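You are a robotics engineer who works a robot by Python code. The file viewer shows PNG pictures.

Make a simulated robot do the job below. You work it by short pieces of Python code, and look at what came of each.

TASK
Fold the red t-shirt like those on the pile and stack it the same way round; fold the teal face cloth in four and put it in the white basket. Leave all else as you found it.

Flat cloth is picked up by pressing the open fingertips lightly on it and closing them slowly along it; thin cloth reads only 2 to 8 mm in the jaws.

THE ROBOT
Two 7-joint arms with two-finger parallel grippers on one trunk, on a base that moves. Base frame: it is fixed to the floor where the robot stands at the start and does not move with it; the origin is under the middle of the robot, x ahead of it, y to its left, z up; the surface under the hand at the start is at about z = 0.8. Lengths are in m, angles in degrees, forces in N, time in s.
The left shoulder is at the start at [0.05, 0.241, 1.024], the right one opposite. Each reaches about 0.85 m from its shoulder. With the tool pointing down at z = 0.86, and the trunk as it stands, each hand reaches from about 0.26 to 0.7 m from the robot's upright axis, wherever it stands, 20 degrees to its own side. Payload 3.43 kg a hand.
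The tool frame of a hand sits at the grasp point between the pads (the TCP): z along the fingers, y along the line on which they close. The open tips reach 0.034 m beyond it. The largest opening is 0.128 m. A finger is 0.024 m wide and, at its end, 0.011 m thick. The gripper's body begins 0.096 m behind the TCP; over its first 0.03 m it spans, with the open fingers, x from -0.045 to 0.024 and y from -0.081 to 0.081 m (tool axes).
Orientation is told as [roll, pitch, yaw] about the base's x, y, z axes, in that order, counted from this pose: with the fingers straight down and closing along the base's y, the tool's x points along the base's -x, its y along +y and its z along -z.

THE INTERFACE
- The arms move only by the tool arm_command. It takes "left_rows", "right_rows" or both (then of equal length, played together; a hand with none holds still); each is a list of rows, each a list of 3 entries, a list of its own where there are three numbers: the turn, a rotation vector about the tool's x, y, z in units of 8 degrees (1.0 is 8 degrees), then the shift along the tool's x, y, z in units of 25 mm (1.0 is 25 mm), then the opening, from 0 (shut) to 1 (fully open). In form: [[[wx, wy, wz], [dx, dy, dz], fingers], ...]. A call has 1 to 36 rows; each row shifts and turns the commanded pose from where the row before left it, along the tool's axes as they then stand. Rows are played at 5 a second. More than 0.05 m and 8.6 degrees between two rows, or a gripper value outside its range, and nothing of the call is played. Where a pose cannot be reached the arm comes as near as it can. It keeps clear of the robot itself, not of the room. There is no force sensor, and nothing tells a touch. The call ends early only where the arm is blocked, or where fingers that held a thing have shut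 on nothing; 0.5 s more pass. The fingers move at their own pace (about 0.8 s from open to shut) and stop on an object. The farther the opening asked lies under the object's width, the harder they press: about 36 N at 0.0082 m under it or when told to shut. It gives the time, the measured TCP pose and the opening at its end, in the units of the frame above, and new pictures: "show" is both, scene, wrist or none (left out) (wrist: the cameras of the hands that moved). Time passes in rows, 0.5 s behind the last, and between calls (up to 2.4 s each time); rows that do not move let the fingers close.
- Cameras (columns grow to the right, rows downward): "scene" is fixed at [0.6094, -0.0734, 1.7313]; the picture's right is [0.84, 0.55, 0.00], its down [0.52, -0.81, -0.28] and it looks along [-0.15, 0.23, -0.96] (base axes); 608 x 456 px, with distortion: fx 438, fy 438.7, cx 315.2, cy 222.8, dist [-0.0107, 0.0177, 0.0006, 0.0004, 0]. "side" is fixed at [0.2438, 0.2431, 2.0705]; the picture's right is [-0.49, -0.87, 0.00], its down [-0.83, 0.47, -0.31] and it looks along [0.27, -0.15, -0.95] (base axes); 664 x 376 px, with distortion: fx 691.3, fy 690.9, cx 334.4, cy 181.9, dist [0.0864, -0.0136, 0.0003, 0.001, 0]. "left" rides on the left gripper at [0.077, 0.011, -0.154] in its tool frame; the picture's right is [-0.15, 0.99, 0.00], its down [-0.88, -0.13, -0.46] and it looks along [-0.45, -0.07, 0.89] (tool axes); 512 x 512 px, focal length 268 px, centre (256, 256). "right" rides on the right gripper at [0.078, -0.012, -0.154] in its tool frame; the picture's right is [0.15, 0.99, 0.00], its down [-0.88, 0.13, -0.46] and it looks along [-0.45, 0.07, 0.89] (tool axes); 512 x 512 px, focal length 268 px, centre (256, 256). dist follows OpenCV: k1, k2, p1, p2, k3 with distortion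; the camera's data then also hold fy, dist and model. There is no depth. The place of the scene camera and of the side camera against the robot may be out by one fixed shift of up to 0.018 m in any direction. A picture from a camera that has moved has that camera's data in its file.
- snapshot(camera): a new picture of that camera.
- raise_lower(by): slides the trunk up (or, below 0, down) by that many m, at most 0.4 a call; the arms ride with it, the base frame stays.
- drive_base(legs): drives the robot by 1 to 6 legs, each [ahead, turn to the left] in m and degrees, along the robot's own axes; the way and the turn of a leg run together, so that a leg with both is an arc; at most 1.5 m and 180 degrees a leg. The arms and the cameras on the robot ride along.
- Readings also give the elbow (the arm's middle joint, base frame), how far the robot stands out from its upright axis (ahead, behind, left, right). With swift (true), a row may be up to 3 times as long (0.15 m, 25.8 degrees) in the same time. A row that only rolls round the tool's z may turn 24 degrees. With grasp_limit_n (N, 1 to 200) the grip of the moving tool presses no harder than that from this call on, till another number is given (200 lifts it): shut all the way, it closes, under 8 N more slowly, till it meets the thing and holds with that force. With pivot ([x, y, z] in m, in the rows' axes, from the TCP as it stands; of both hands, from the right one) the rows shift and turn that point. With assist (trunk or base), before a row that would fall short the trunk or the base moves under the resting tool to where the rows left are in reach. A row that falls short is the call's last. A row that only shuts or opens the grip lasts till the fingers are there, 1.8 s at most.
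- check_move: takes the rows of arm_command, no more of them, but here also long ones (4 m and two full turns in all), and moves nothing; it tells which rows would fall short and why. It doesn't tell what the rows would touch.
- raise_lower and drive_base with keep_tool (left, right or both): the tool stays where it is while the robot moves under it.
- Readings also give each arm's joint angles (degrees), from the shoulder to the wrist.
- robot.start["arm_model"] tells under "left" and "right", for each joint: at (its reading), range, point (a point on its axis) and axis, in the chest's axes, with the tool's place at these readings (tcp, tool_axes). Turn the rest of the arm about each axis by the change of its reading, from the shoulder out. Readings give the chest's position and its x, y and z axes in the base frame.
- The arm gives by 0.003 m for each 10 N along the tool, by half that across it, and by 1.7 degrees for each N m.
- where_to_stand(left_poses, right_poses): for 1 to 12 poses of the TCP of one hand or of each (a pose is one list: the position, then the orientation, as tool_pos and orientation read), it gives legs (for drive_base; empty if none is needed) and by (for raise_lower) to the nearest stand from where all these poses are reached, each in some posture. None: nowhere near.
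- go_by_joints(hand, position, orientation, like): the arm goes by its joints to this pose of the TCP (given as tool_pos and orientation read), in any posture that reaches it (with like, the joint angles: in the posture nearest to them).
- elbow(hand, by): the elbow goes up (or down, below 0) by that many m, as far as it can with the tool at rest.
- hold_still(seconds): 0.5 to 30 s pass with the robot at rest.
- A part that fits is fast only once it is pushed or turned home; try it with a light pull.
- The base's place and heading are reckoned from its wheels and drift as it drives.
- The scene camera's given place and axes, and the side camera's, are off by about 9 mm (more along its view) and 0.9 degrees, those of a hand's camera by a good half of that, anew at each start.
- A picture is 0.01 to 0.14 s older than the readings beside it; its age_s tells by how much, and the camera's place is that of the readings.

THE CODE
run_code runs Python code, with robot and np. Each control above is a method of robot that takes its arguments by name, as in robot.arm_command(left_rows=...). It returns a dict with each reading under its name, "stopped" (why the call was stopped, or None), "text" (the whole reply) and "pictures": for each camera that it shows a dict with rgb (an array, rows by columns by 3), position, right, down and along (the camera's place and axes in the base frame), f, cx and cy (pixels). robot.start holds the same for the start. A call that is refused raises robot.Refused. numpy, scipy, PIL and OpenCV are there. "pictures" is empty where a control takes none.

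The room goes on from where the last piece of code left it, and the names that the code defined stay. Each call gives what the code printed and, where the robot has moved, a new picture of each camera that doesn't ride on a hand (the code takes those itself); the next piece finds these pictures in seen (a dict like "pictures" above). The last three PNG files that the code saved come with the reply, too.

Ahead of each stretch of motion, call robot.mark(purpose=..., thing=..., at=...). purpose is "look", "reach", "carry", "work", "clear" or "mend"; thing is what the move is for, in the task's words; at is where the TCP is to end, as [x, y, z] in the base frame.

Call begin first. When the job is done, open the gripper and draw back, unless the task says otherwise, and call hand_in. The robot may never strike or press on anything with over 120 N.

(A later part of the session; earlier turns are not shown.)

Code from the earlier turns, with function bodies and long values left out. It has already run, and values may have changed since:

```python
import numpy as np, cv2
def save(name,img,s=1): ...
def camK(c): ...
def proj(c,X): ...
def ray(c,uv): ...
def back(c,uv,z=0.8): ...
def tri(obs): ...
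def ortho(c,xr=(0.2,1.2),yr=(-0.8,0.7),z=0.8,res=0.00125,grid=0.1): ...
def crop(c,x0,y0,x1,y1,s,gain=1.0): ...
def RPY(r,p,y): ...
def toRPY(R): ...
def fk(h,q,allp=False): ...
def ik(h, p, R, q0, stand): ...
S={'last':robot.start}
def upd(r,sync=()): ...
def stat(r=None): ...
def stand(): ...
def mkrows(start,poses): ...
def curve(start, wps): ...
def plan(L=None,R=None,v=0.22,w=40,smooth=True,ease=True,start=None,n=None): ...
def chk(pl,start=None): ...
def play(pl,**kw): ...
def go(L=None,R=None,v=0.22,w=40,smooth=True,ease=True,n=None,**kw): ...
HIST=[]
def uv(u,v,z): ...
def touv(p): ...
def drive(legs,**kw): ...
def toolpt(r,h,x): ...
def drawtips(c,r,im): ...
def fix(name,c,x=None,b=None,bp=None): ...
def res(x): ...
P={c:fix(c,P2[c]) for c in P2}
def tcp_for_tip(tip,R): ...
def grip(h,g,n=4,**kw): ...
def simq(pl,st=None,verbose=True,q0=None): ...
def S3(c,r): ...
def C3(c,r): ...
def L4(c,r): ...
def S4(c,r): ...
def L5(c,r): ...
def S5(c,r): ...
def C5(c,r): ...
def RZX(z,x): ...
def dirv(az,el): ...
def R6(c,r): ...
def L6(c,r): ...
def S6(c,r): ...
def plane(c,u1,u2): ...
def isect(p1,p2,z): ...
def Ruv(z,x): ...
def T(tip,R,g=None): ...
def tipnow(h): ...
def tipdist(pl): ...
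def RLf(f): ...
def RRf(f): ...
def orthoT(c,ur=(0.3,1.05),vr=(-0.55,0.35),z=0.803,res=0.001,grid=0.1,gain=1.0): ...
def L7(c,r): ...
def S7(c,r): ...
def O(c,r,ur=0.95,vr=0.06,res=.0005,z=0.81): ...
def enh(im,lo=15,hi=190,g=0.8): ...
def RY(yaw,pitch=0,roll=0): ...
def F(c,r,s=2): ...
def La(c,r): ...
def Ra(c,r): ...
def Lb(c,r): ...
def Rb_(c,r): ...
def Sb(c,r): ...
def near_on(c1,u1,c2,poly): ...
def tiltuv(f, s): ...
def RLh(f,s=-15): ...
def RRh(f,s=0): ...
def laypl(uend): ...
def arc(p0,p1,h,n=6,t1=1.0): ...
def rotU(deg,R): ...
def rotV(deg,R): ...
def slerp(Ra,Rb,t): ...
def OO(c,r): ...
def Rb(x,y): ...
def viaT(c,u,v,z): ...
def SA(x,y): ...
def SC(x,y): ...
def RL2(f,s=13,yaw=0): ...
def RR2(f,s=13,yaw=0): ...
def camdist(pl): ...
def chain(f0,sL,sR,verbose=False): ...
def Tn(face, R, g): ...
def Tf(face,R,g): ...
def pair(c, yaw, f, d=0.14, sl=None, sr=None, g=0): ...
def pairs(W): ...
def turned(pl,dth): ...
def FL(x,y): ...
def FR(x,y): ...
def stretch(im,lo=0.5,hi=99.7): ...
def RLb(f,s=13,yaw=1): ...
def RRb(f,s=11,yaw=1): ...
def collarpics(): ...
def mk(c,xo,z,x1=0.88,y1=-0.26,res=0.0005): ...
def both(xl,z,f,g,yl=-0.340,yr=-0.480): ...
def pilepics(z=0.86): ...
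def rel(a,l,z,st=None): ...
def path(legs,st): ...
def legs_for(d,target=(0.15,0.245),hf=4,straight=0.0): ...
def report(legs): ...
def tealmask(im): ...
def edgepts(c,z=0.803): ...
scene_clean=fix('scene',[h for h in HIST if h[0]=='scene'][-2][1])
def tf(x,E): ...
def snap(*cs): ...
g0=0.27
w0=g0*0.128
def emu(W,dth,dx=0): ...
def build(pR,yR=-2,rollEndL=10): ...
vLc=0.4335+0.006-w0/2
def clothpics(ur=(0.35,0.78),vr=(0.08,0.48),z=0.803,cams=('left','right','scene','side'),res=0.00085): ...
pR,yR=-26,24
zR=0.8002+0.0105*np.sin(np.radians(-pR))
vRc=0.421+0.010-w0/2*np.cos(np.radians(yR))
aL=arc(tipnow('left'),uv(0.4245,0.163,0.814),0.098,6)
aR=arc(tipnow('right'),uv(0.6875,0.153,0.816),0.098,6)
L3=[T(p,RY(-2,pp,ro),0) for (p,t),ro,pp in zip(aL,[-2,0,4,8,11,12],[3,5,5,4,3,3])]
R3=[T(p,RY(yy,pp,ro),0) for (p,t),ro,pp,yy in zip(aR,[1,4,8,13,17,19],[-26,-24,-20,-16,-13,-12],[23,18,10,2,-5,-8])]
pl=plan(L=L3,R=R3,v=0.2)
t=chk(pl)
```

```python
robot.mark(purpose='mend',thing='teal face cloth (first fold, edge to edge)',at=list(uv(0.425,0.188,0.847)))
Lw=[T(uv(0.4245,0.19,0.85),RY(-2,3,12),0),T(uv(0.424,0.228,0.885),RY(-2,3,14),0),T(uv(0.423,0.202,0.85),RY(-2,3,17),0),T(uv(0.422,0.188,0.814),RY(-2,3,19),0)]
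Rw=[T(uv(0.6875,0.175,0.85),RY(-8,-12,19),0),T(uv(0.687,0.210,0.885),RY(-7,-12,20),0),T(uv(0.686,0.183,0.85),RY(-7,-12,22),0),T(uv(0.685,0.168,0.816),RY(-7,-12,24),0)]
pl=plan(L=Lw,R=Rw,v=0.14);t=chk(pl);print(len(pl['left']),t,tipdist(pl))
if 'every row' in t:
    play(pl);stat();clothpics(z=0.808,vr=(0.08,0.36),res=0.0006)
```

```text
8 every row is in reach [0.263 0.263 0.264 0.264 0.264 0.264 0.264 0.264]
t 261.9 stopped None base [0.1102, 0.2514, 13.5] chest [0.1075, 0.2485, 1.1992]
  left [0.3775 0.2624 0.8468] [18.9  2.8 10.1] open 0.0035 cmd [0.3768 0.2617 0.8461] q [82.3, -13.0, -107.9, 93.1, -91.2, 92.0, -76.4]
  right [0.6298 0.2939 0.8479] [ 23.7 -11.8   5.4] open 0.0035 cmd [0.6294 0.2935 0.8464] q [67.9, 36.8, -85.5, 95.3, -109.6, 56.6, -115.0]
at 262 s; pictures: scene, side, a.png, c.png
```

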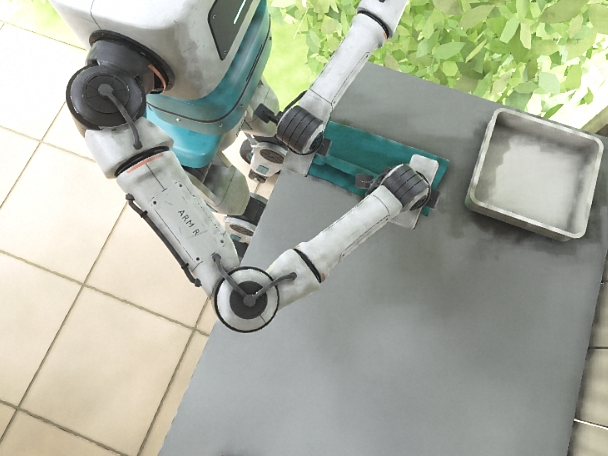

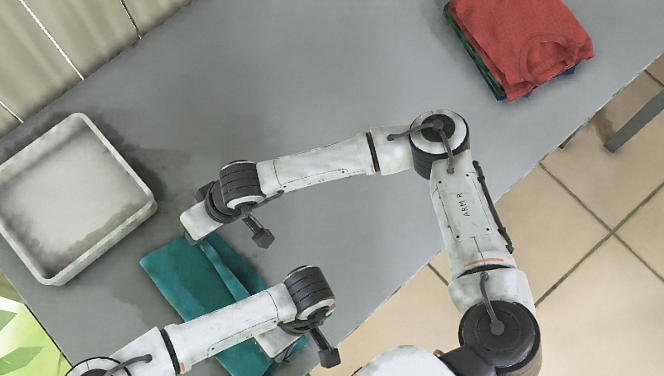

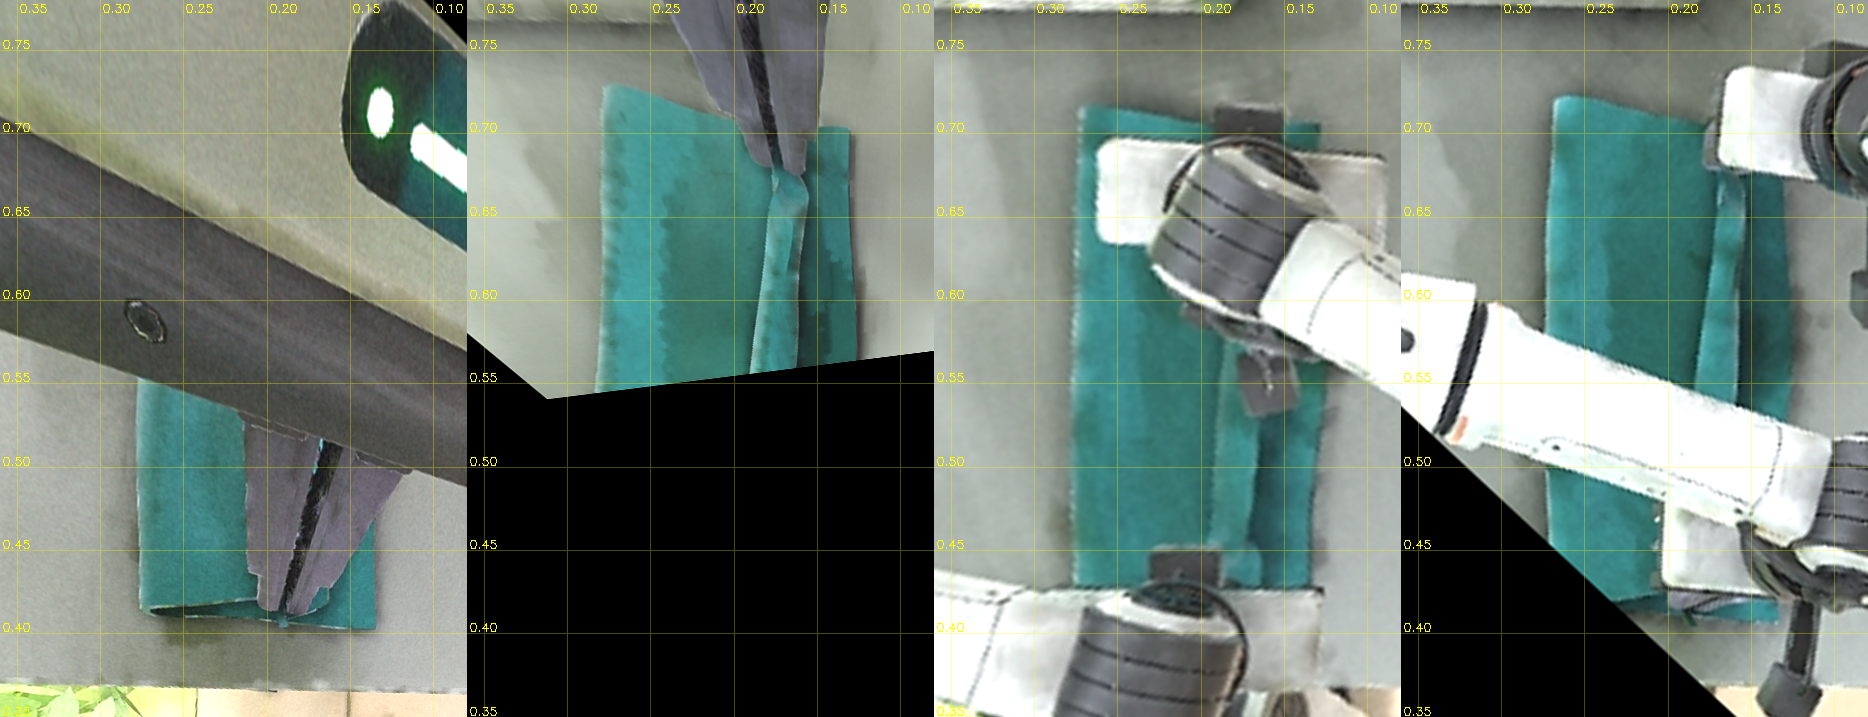

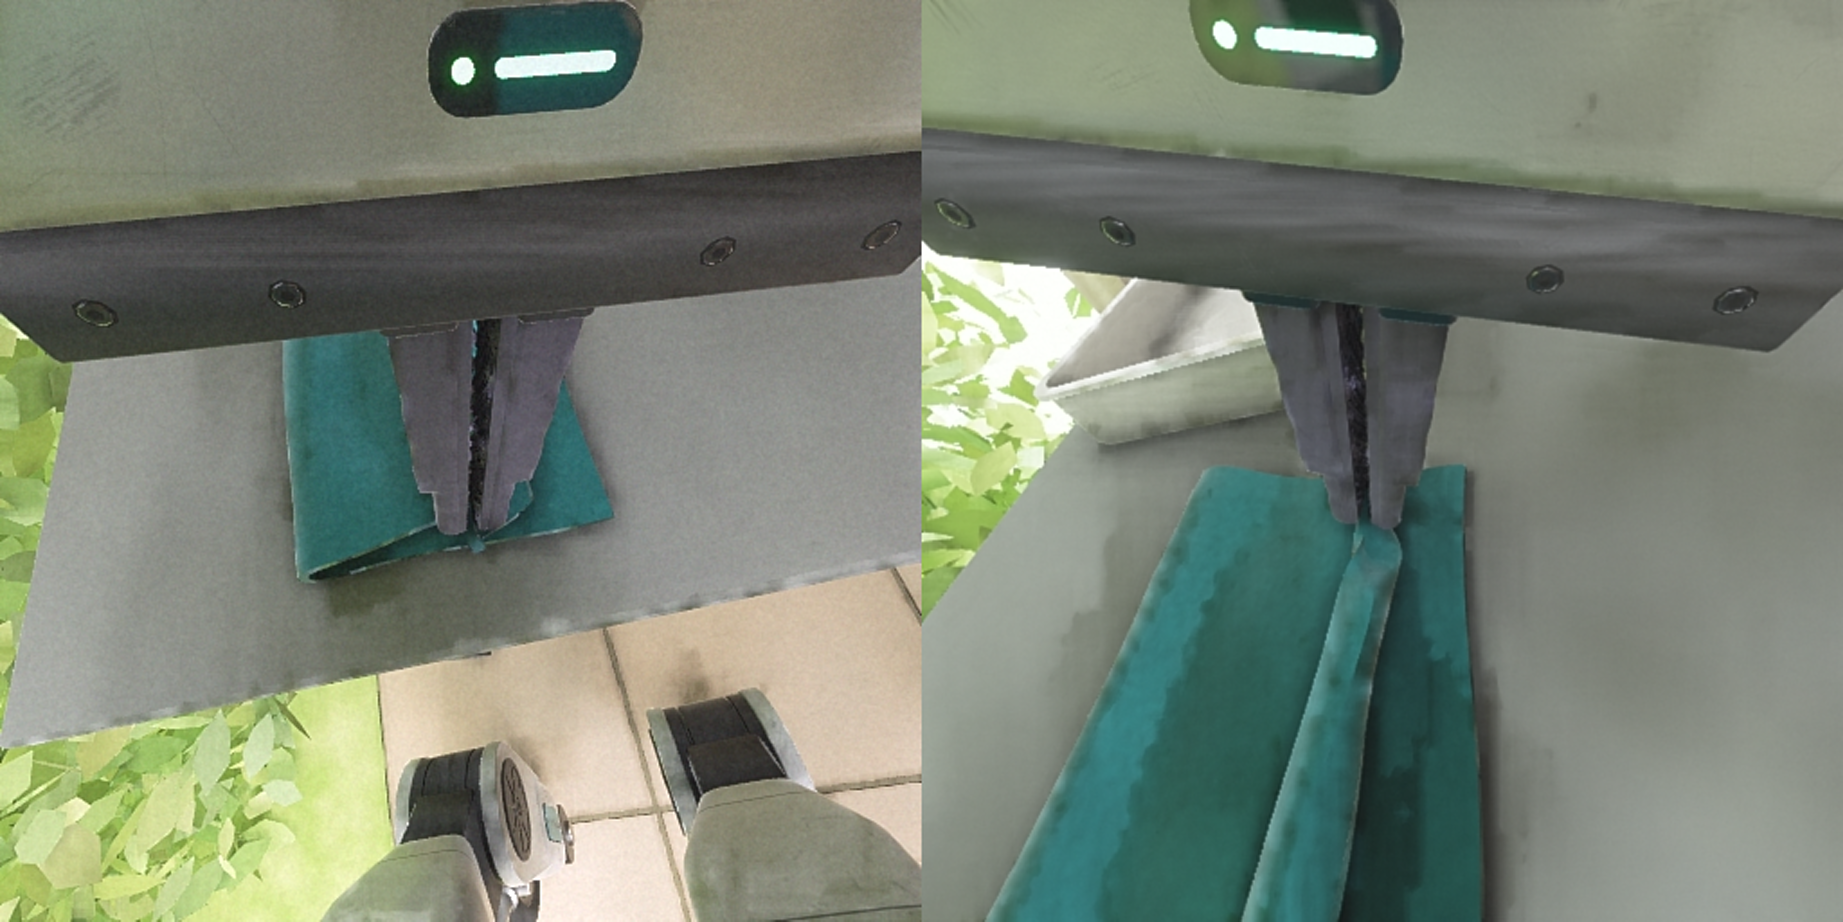

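```python
robot.mark(purpose='clear',thing='teal face cloth (first fold)',at=list(uv(0.425,0.13,0.86)))
Lw=[T(uv(0.422,0.188,0.816),RY(-2,3,14),0.15),T(uv(0.424,0.188,0.8165),RY(-2,3,4),0.27)]
Rw=[T(uv(0.685,0.169,0.818),RY(-6,-10,16),0.15),T(uv(0.683,0.170,0.818),RY(-3,-6,4),0.27)]
pl=plan(L=Lw,R=Rw,n=4,ease=False);t=chk(pl);print(len(pl['left']),t)
if 'every row' in t:
    play(pl);stat();clothpics(z=0.808,vr=(0.08,0.36),res=0.0006)
```

```text
4 every row is in reach
t 263.8 stopped None base [0.1102, 0.2513, 13.5] chest [0.1079, 0.2483, 1.1991]
  left [0.3776 0.271  0.8504] [ 4.1  3.1 10.2] open 0.0346 cmd [0.3773 0.2707 0.8504] q [82.4, 0.3, -105.3, 107.2, -97.9, 81.0, -75.1]
  right [0.6301 0.3063 0.851 ] [ 3.9 -6.1  9.2] open 0.0349 cmd [0.6291 0.3065 0.8517] q [75.8, 20.9, -90.2, 82.0, -106.6, 77.0, -113.3]
at 264 s; pictures: scene, side, a.png, c.png
```

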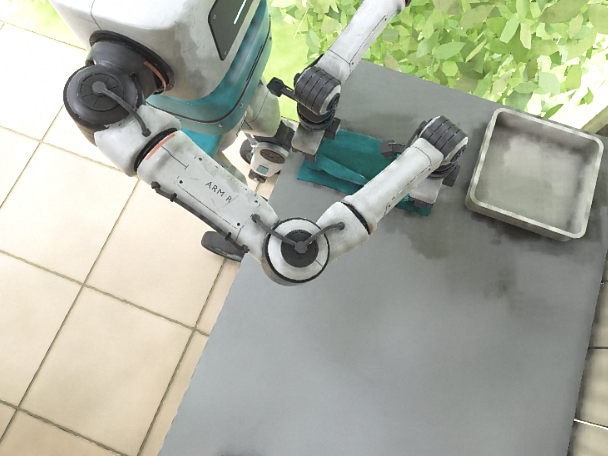

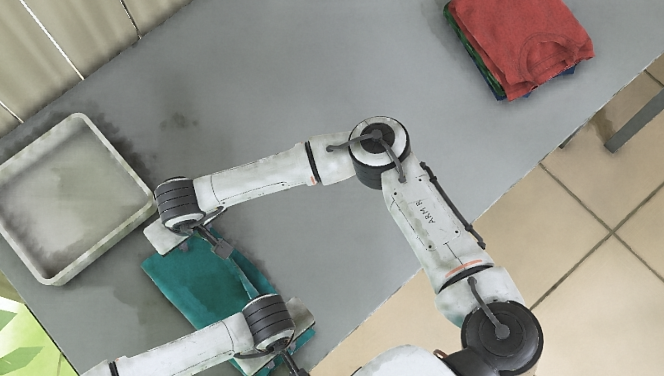

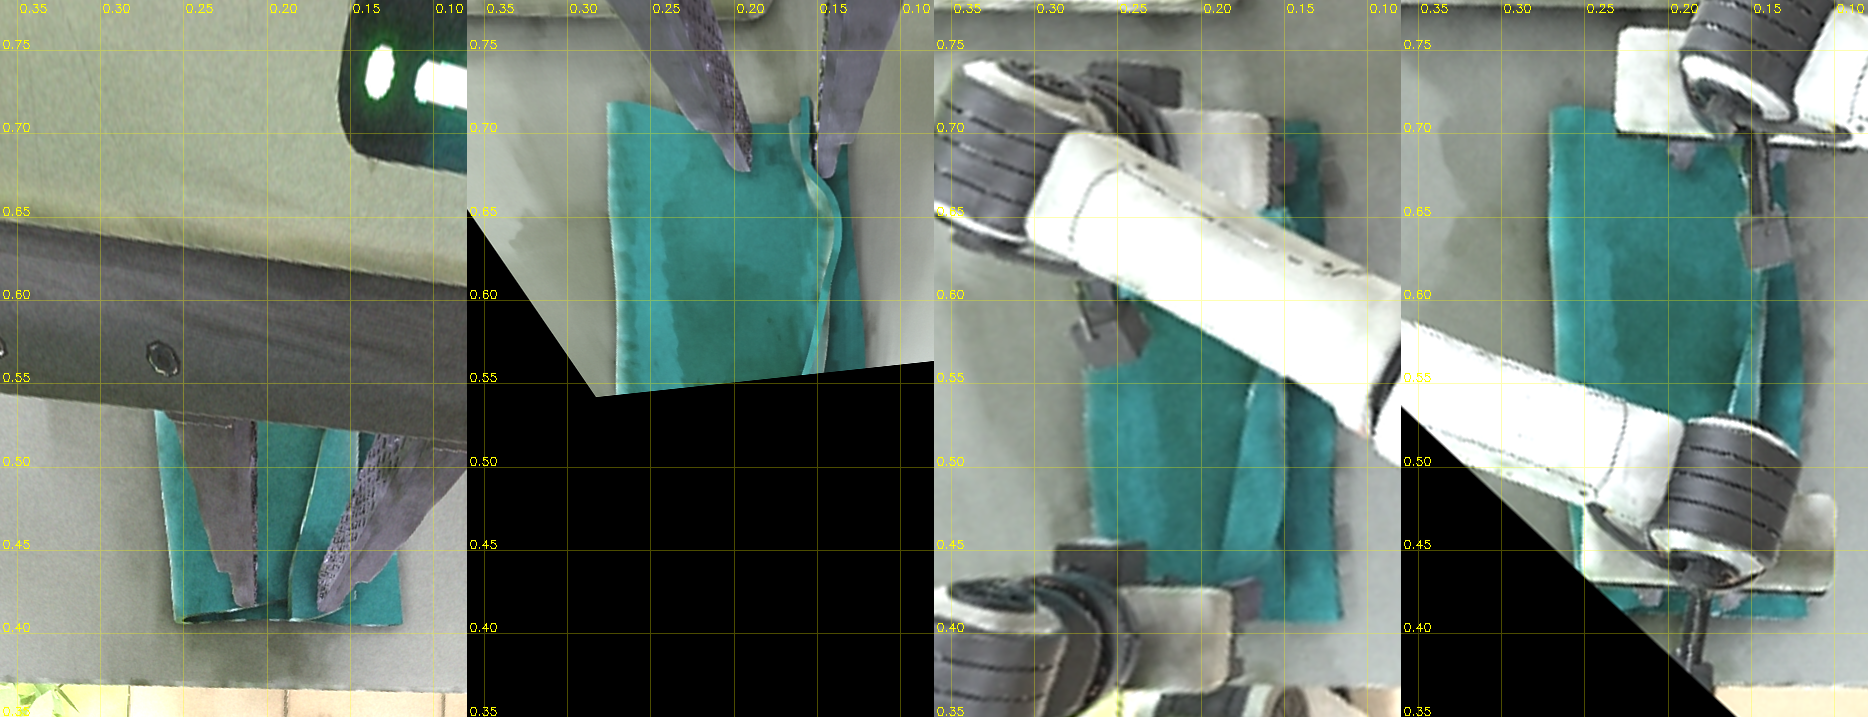

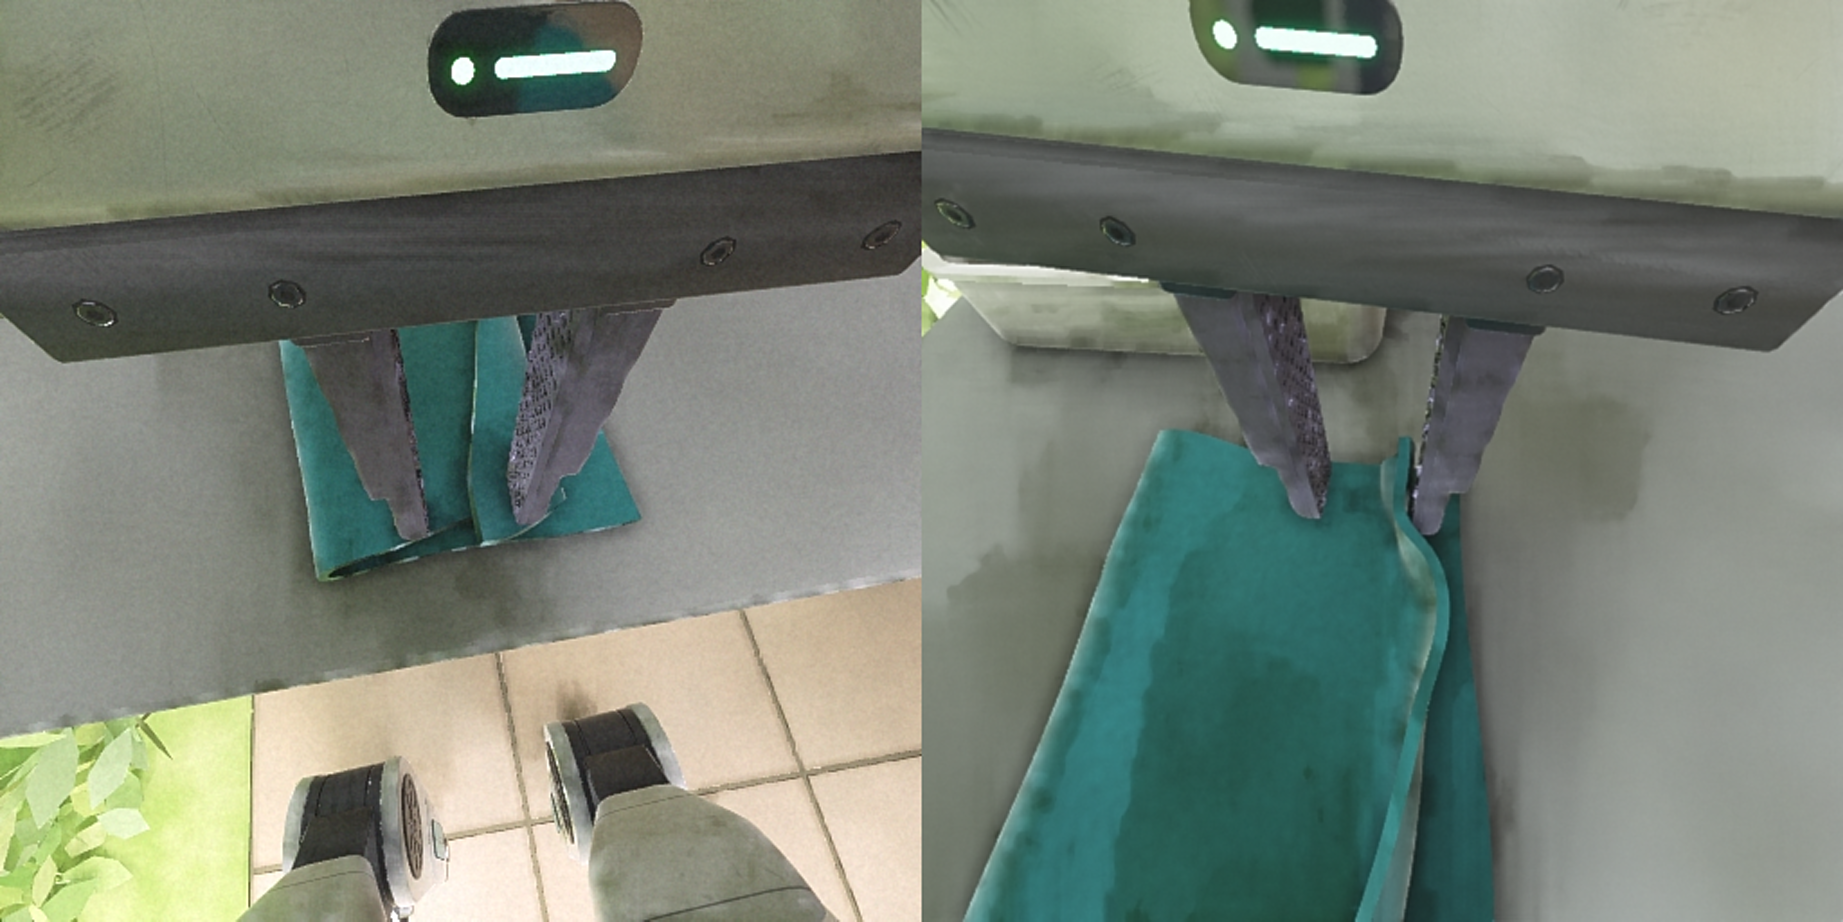

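```python
Lw=[T(uv(0.426,0.183,0.819),RY(-2,3,-8),0.27),T(uv(0.432,0.160,0.8165),RY(-2,3,-10),0.27),T(uv(0.435,0.105,0.815),RY(-2,3,-10),0.27),T(uv(0.445,0.10,0.845),RY(8,3,-10),0.27),T(uv(0.49,0.16,0.88),RY(35,0,-8),0.27)]
Rw=[T(uv(0.683,0.165,0.818),RY(-3,-6,0),0.27),T(uv(0.682,0.145,0.816),RY(-3,-6,-3),0.27),T(uv(0.68,0.10,0.815),RY(-3,-6,-3),0.27),T(uv(0.68,0.09,0.845),RY(-12,-4,0),0.27),T(uv(0.68,0.09,0.88),RY(-40,-2,3),0.27)]
pl=plan(L=Lw,R=Rw,v=[0.05,0.07,0.1,0.12,0.18],smooth=False);t=chk(pl);print(len(pl['left']),t)
if 'every row' in t:
    play(pl);stat();clothpics(z=0.808,vr=(0.06,0.34),res=0.0006)
```

```text
12 every row is in reach
t 266.8 stopped None base [0.1102, 0.2513, 13.5] chest [0.1079, 0.2483, 1.1991]
  left [0.4426 0.2631 0.9139] [-8.   0.  46.9] open 0.0346 cmd [0.4421 0.2624 0.9137] q [85.4, 7.0, -95.6, 109.5, -102.2, 80.2, -42.9]
  right [0.6445 0.2297 0.9131] [  3.   -2.2 -27.9] open 0.0349 cmd [0.6441 0.2295 0.9139] q [80.4, 31.7, -85.4, 88.5, -100.7, 86.7, -81.9]
at 267 s; pictures: scene, side, a.png, c.png
```

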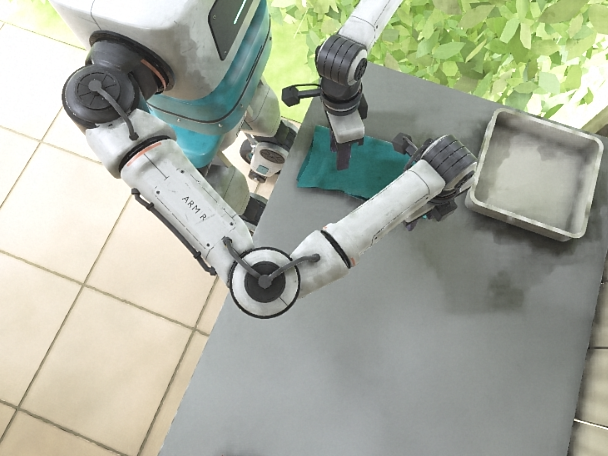

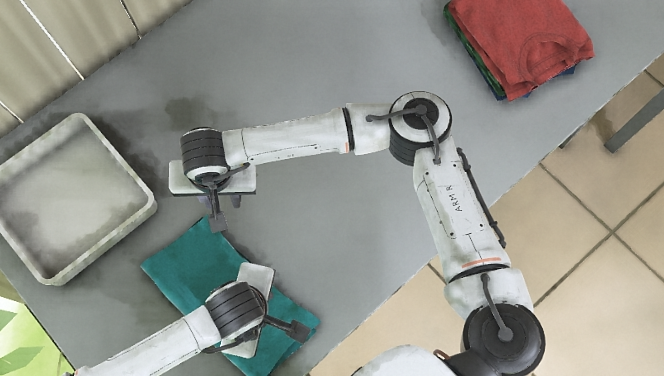

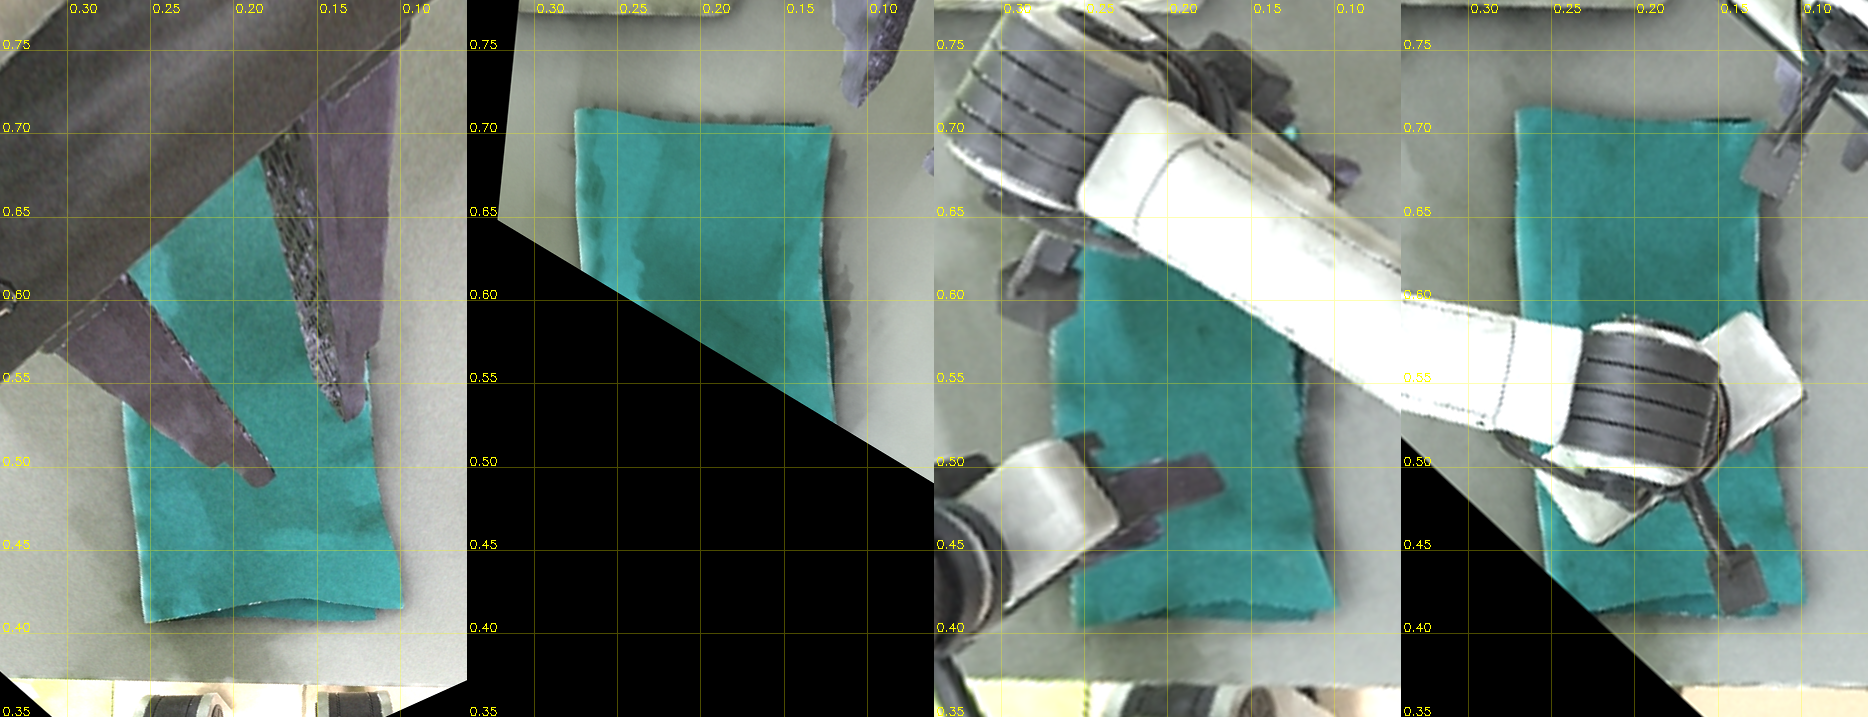

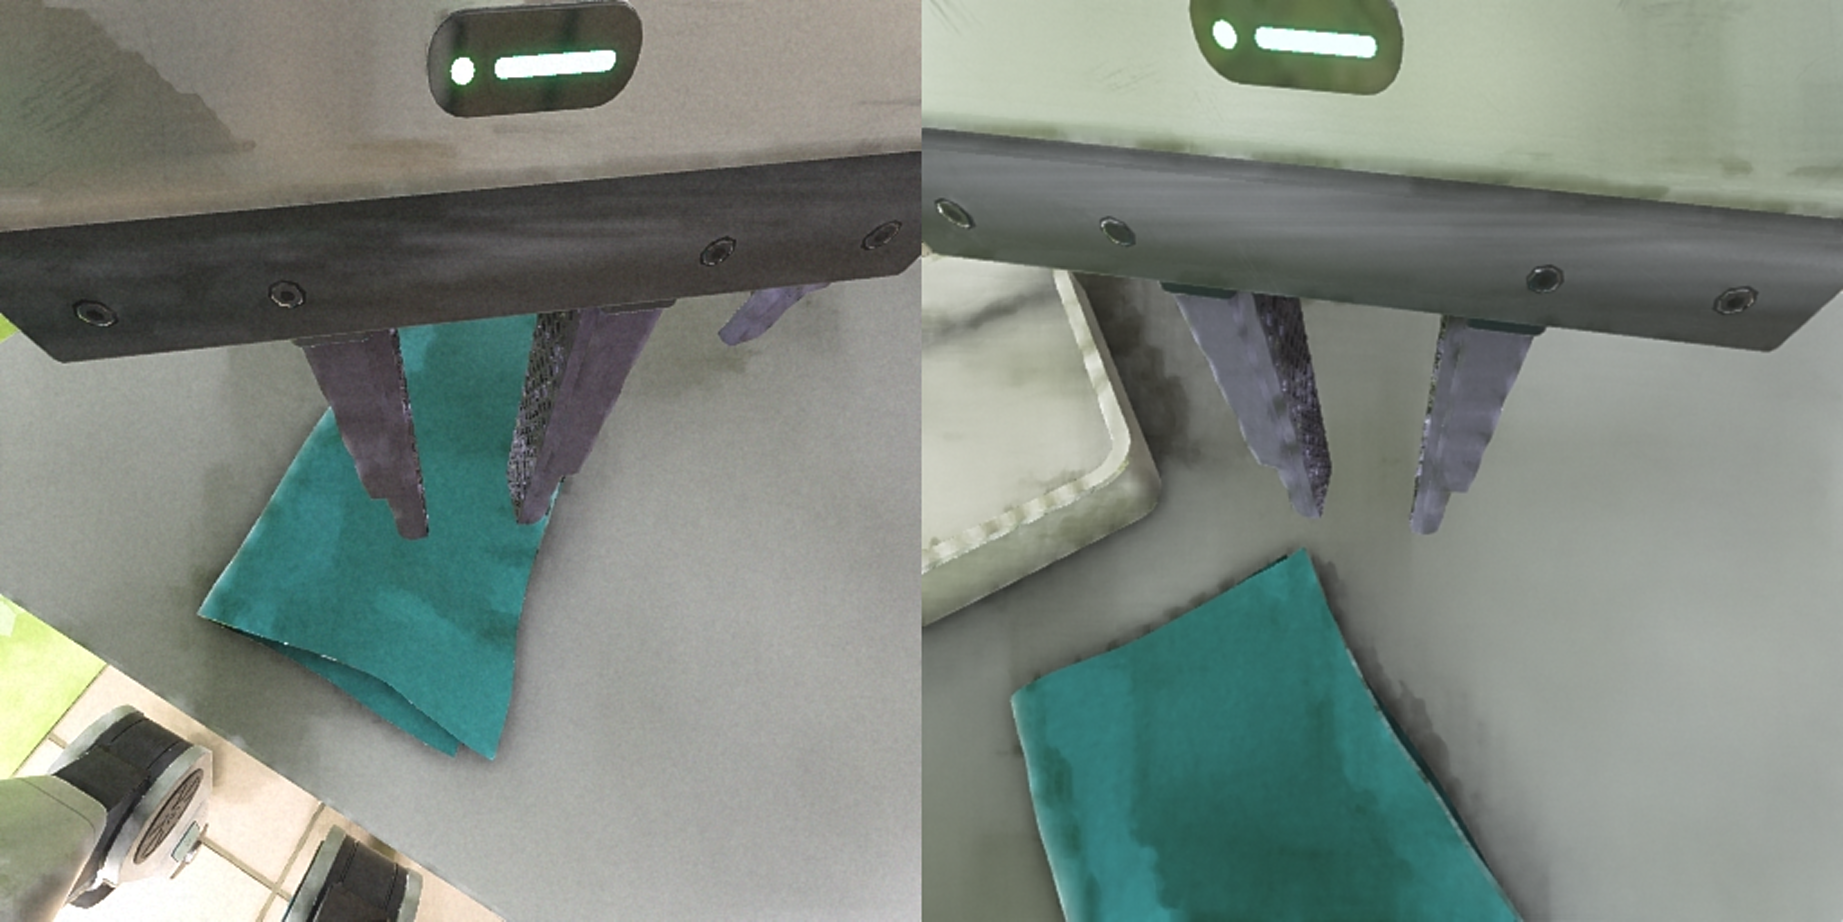

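```python
robot.mark(purpose='reach',thing='teal face cloth (far corners)',at=list(uv(0.70,0.2,0.838)))
sL,sR=17,15;g0=0.27
Lw=[T(uv(0.60,0.225,0.885),RL2(-2,12,-26),g0),Tf(uv(0.712,0.251,0.855),RL2(-6,sL,-2),g0),Tf(uv(0.719,0.251,0.822),RL2(-7,sL,0),g0)]
Rw=[T(uv(0.69,0.115,0.878),RR2(-3,9,25),g0),Tf(uv(0.712,0.144,0.855),RR2(-6,sR,2),g0),Tf(uv(0.712,0.147,0.822),RR2(-7,sR,0),g0)]
pl=plan(L=Lw,R=Rw,v=0.2);t=chk(pl);print(len(pl['left']),t,camdist(pl));simq(pl)
if 'every row' in t:
    play(pl);stat();clothpics(z=0.806,ur=(0.38,0.78),vr=(0.06,0.34),res=0.0006)
```

```text
10 every row is in reach [0.186 0.165 0.142 0.119 0.096 0.076 0.061 0.06  0.061 0.059]
left end q [ 76.  12. -87.  56. -84.  76. -50.] worst mm 0.0
right end q [ 72.  23. -80.  67. -90.  80. -47.] worst mm 0.0
t 269.3 stopped None base [0.1103, 0.25, 13.7] chest [0.11, 0.2465, 1.1996]
  left [0.6401 0.401  0.8605] [  7.2  16.9 104. ] open 0.0346 cmd [0.6354 0.4031 0.8564] q [76.3, 11.2, -86.6, 53.6, -83.5, 76.7, -51.1]
  right [0.6561 0.2804 0.8538] [ -7.4  15.2 -79.8] open 0.0349 cmd [0.6544 0.2816 0.8567] q [71.6, 22.6, -79.8, 65.1, -90.6, 80.4, -48.0]
at 269 s; pictures: scene, side, a.png, c.png
```

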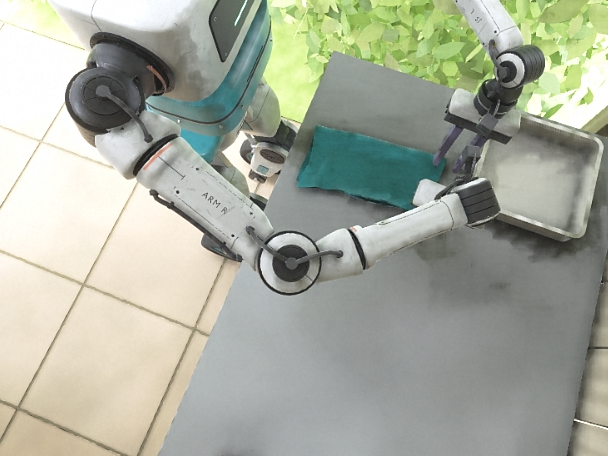

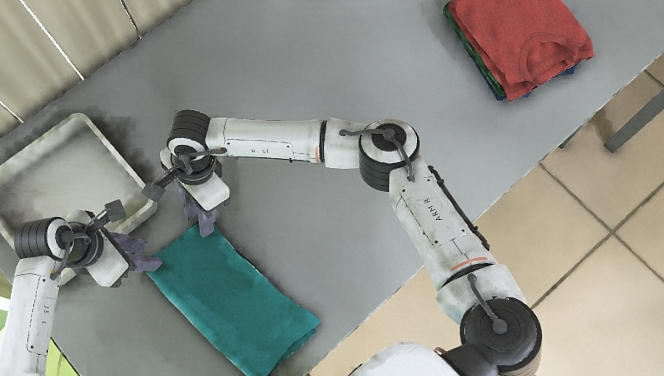

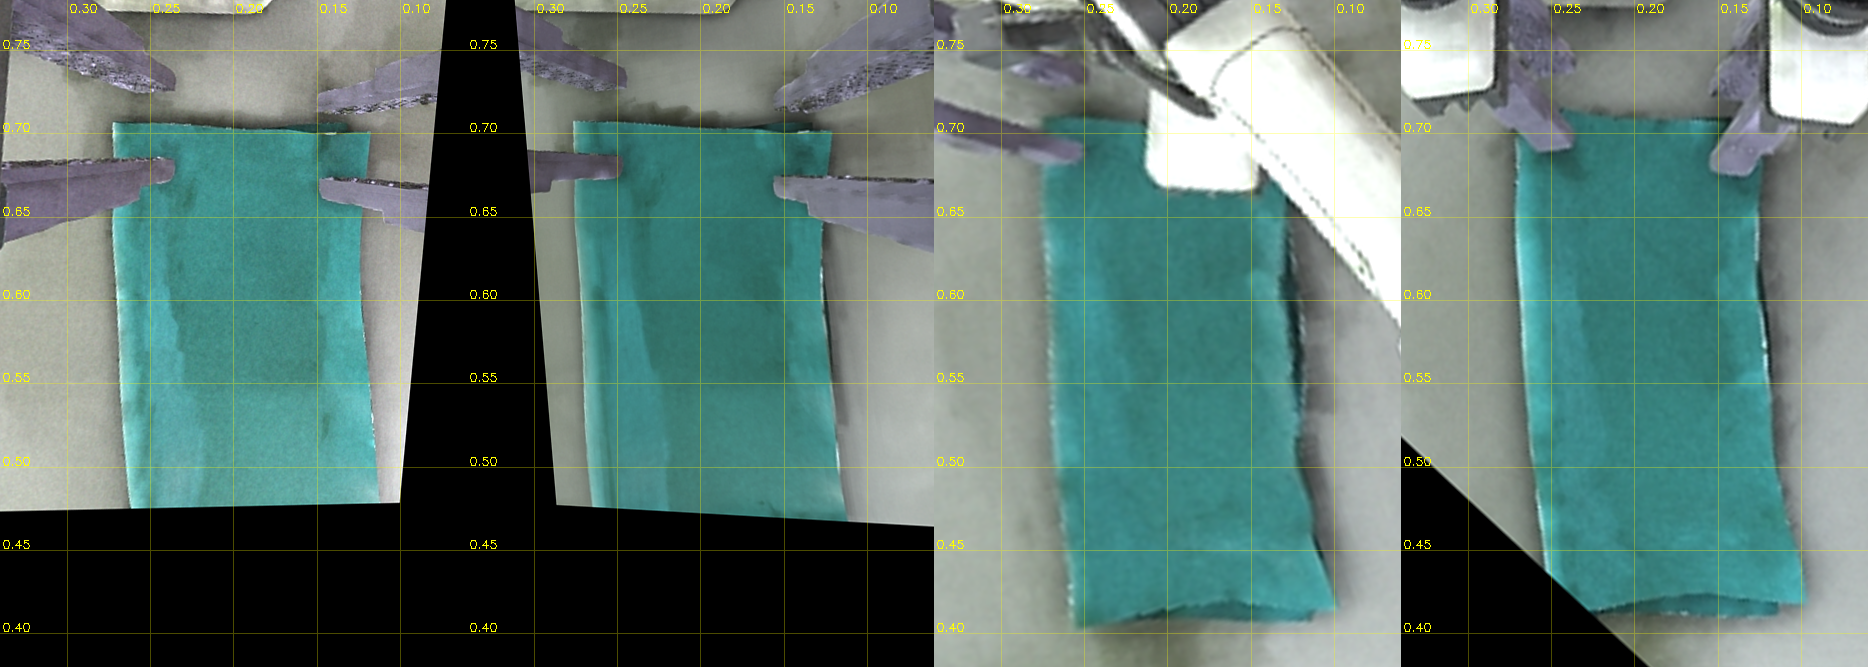

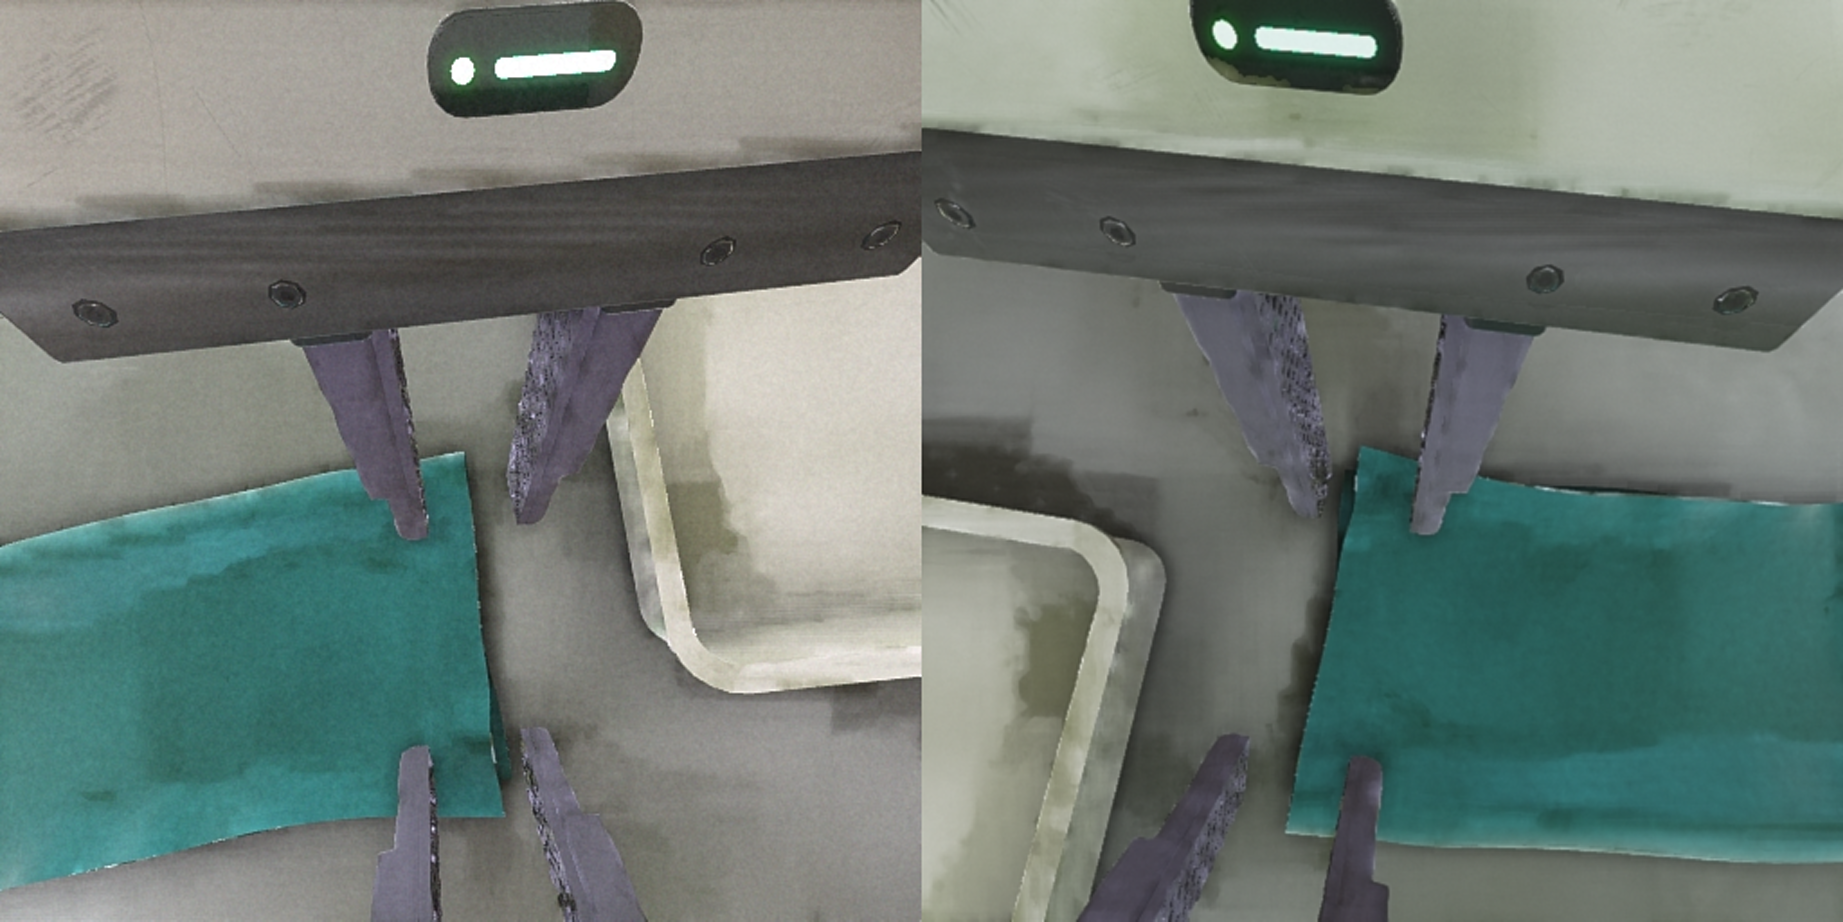

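```python
print(S['last']['text'])
r=robot.snapshot(camera='left');print(r['text'][:1500])
save('b.png',crop(P['side'],0,100,260,376,4,1.3))
```

```text
time: 269.3
left_tool_pos: [0.6401, 0.401, 0.8605]
left_orientation: [7.2, 16.9, 104.0]
left_opening: 0.0346
left_joint angles: [76.3, 11.2, -86.6, 53.6, -83.5, 76.7, -51.1]
left_elbow: [0.382, 0.604, 1.128]
right_tool_pos: [0.6561, 0.2804, 0.8538]
right_orientation: [-7.4, 15.2, -79.8]
right_opening: 0.0349
right_joint angles: [71.6, 22.6, -79.8, 65.1, -90.6, 80.4, -48.0]
right_elbow: [0.509, -0.007, 1.11]
left joints allow a turn about the tool's z of: [120.0, -220.0]
right joints allow a turn about the tool's z of: [220.0, -120.0]
trunk travel left (down, up): [-0.369, 0.032]
robot x, y, heading: [0.1103, 0.25, 13.7]
stands out: [0.64, 0.28, 0.34, 0.41]
chest position: [0.11, 0.2465, 1.1996]
chest axes: [[0.9722, 0.2341, -0.0013], [-0.2341, 0.9722, 0.0024], [0.0018, -0.002, 1.0]]
taken
at 269 s; pictures: b.png
```

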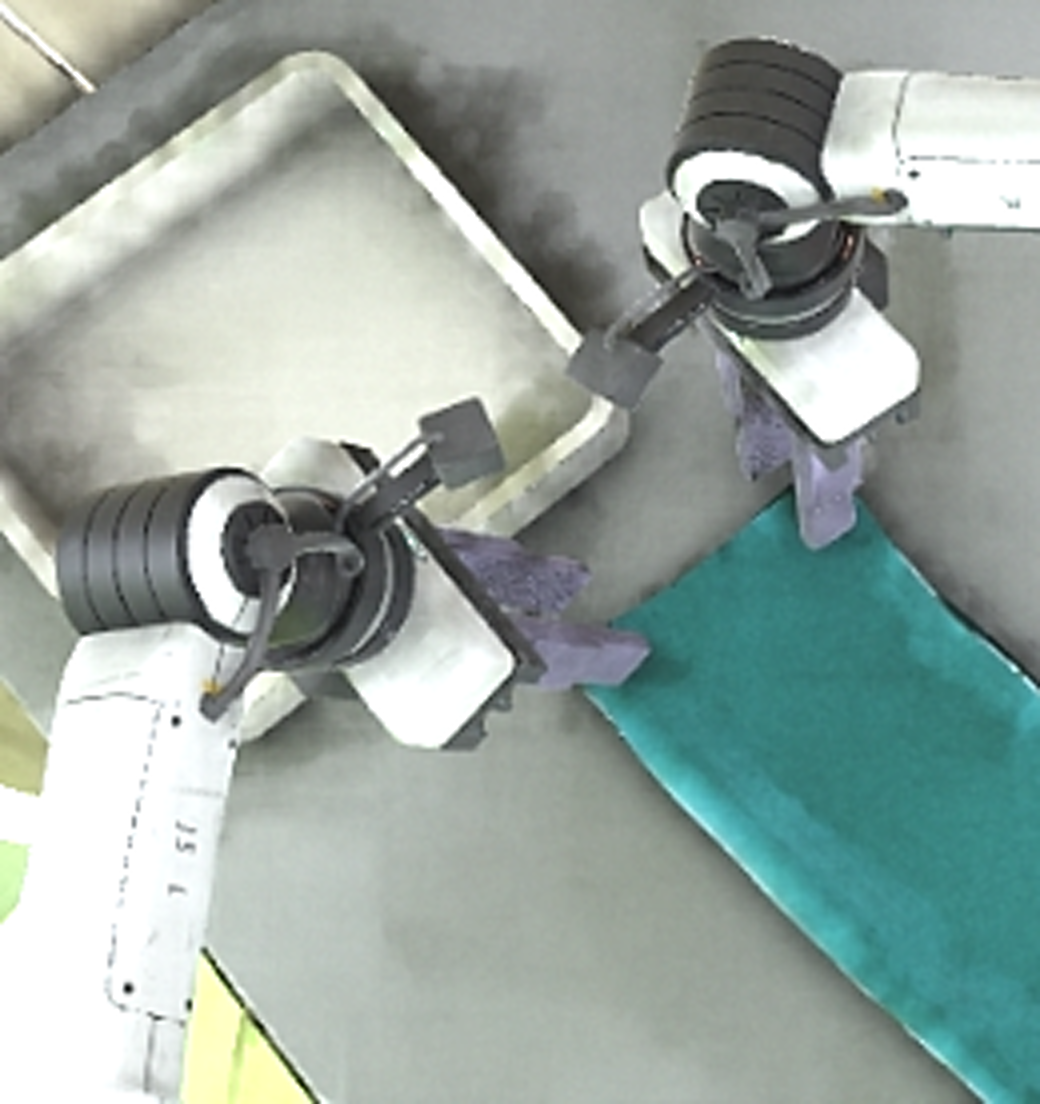

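```python
pl=plan(L=[Tf(uv(0.7125,0.251,0.8035),RL2(-7,sL),g0)],R=[Tf(uv(0.7105,0.148,0.8035),RR2(-7,sR),g0)],v=0.05);t=chk(pl);print(t,camdist(pl))
if 'every row' in t:
    play(pl);stat();clothpics(z=0.806,ur=(0.6,0.78),vr=(0.09,0.31),res=0.00025,cams=('left','right'))
```

```text
every row is in reach [0.059 0.058 0.058]
!! time: 270.4
left_tool_pos: [0.6383, 0.4013, 0.8553]
left_orientation: [6.4, 17.1, 103.8]
left_opening: 0.0346
left_joint angles: [75.8, 11.4, -86.8, 54.4, -84.2, 75.6, -50.8]
left_elbow: [0.379, 0.605, 1.124]
right_tool_pos: [0.6535, 0.2823, 0.8444]
right_orientation: [-7.2, 15.0, -79.6]
right_opening: 0.0349
right_joint angles: [70.9, 22.4, -80.1, 64.8, -91.1, 79.5, -48.3]
right_elbow: [0.507, -0.005, 1.105]
left joints allow a turn about the tool's z of: [120.0, -220.0]
right joints allow a turn about the tool's z of: [220.0, -120.0]
trunk travel left (down, up): [-0.371, 0.03]
robot x, y, heading: [0.1076, 0.248, 13.6]
stands out: [0.63, 0.28, 0.35, 0.41]
chest position: [0.108, 0.2476, 1.1983]
chest axes: [[0.9718, 0.236, -0.0006], [-0.236, 0.9718, 0.001], [0.0008, -0.0008, 1.0]]
stopped in row 3 (left hand): the arm was blocked; the commanded pose is now the measured one
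Traceback (most recent call last):
  File "code140", line 4, in <module>
    play(pl);stat();clothpics(z=0.806,ur=(0.6,0.78),vr=(0.09,0.31),res=0.00025,cams=('left','right'))
    ~~~~^^^^
  File "code5", line 95, in play
    print('!!',r['text']);upd(r,list(pl));raise RuntimeError('stopped')
                                          ^^^^^^^^^^^^^^^^^^^^^^^^^^^^^
RuntimeError: stopped
at 270 s; pictures: scene, side
```

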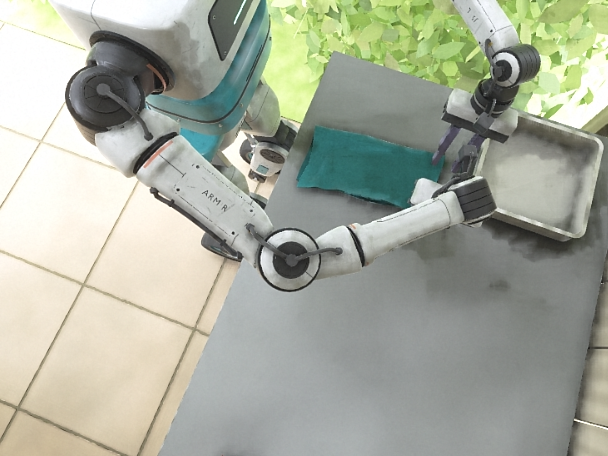

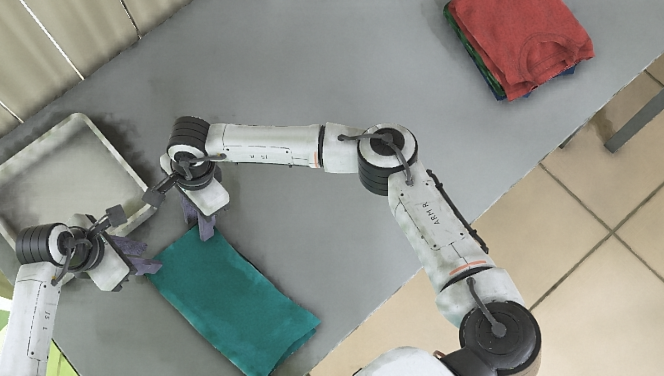

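```python
def armpts(r,h):
    q=np.array(r[h+'_joint angles'],float);p,R,pts=fk(h,q,True);A=np.array(r['chest axes']).T;c=np.array(r['chest position'])
    W=np.array([c+A@x for x in pts+[p]]);return np.array([np.r_[touv(w)[:2],w[2]] for w in W])
seenT=set()
for c,raw,r in HIST[-60:]:
    if r['time'] not in seenT and r['time']>250:
        seenT.add(r['time']);a=armpts(r,'left');print(r['time'],'elbow',np.round(a[3],3),'wrist',np.round(a[5],3))
a=armpts(S['last'],'left');print(np.round(a,3))
snap('scene','side','left','right')
for n in ('scene','side'): print(n,np.round(proj(P[n],np.array([uv(*x) for x in a]))))
save('a.png',np.hstack([crop(P['scene'],330,0,608,200,3.5),crop(scene_clean,330,0,608,200,3.5)]))
save('b.png',np.hstack([crop(P['side'],0,160,200,376,4.5),crop([h for h in HIST if h[0]=='side' and h[2]['time']==249.3][0][1],0,160,200,376,4.5)]))
save('c.png',np.hstack([P['left']['rgb'][::-1,::-1],P['right']['rgb'][::-1,::-1]]),1.8)
```

```text
252.0 elbow [0.499 0.523 1.253] wrist [0.567 0.231 1.259]
254.7 elbow [0.375 0.718 1.16 ] wrist [0.434 0.431 1.092]
257.2 elbow [0.386 0.707 1.151] wrist [0.433 0.421 1.072]
259.8 elbow [0.499 0.391 1.15 ] wrist [0.437 0.106 1.077]
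261.9 elbow [0.497 0.382 1.153] wrist [0.432 0.101 1.07 ]
263.8 elbow [0.508 0.453 1.153] wrist [0.438 0.168 1.085]
266.8 elbow [0.51  0.488 1.172] wrist [0.47  0.192 1.148]
269.3 elbow [0.501 0.509 1.128] wrist [0.737 0.327 1.085]
[[0.203 0.398 1.198]
 [0.201 0.462 1.199]
 [0.289 0.483 1.176]
 [0.498 0.512 1.124]
 [0.582 0.463 1.107]
 [0.732 0.328 1.079]
 [0.727 0.312 1.027]
 [0.708 0.259 0.855]]
scene [[ 225. -111.]
 [ 239. -140.]
 [ 295. -121.]
 [ 415.  -73.]
 [ 451.  -31.]
 [ 513.   67.]
 [ 495.   92.]
 [ 450.  155.]]
side [[236. 634.]
 [188. 688.]
 [127. 623.]
 [ 16. 480.]
 [ 17. 398.]
 [ 46. 247.]
 [ 72. 250.]
 [140. 258.]]
at 270 s; pictures: a.png, b.png, c.png
```

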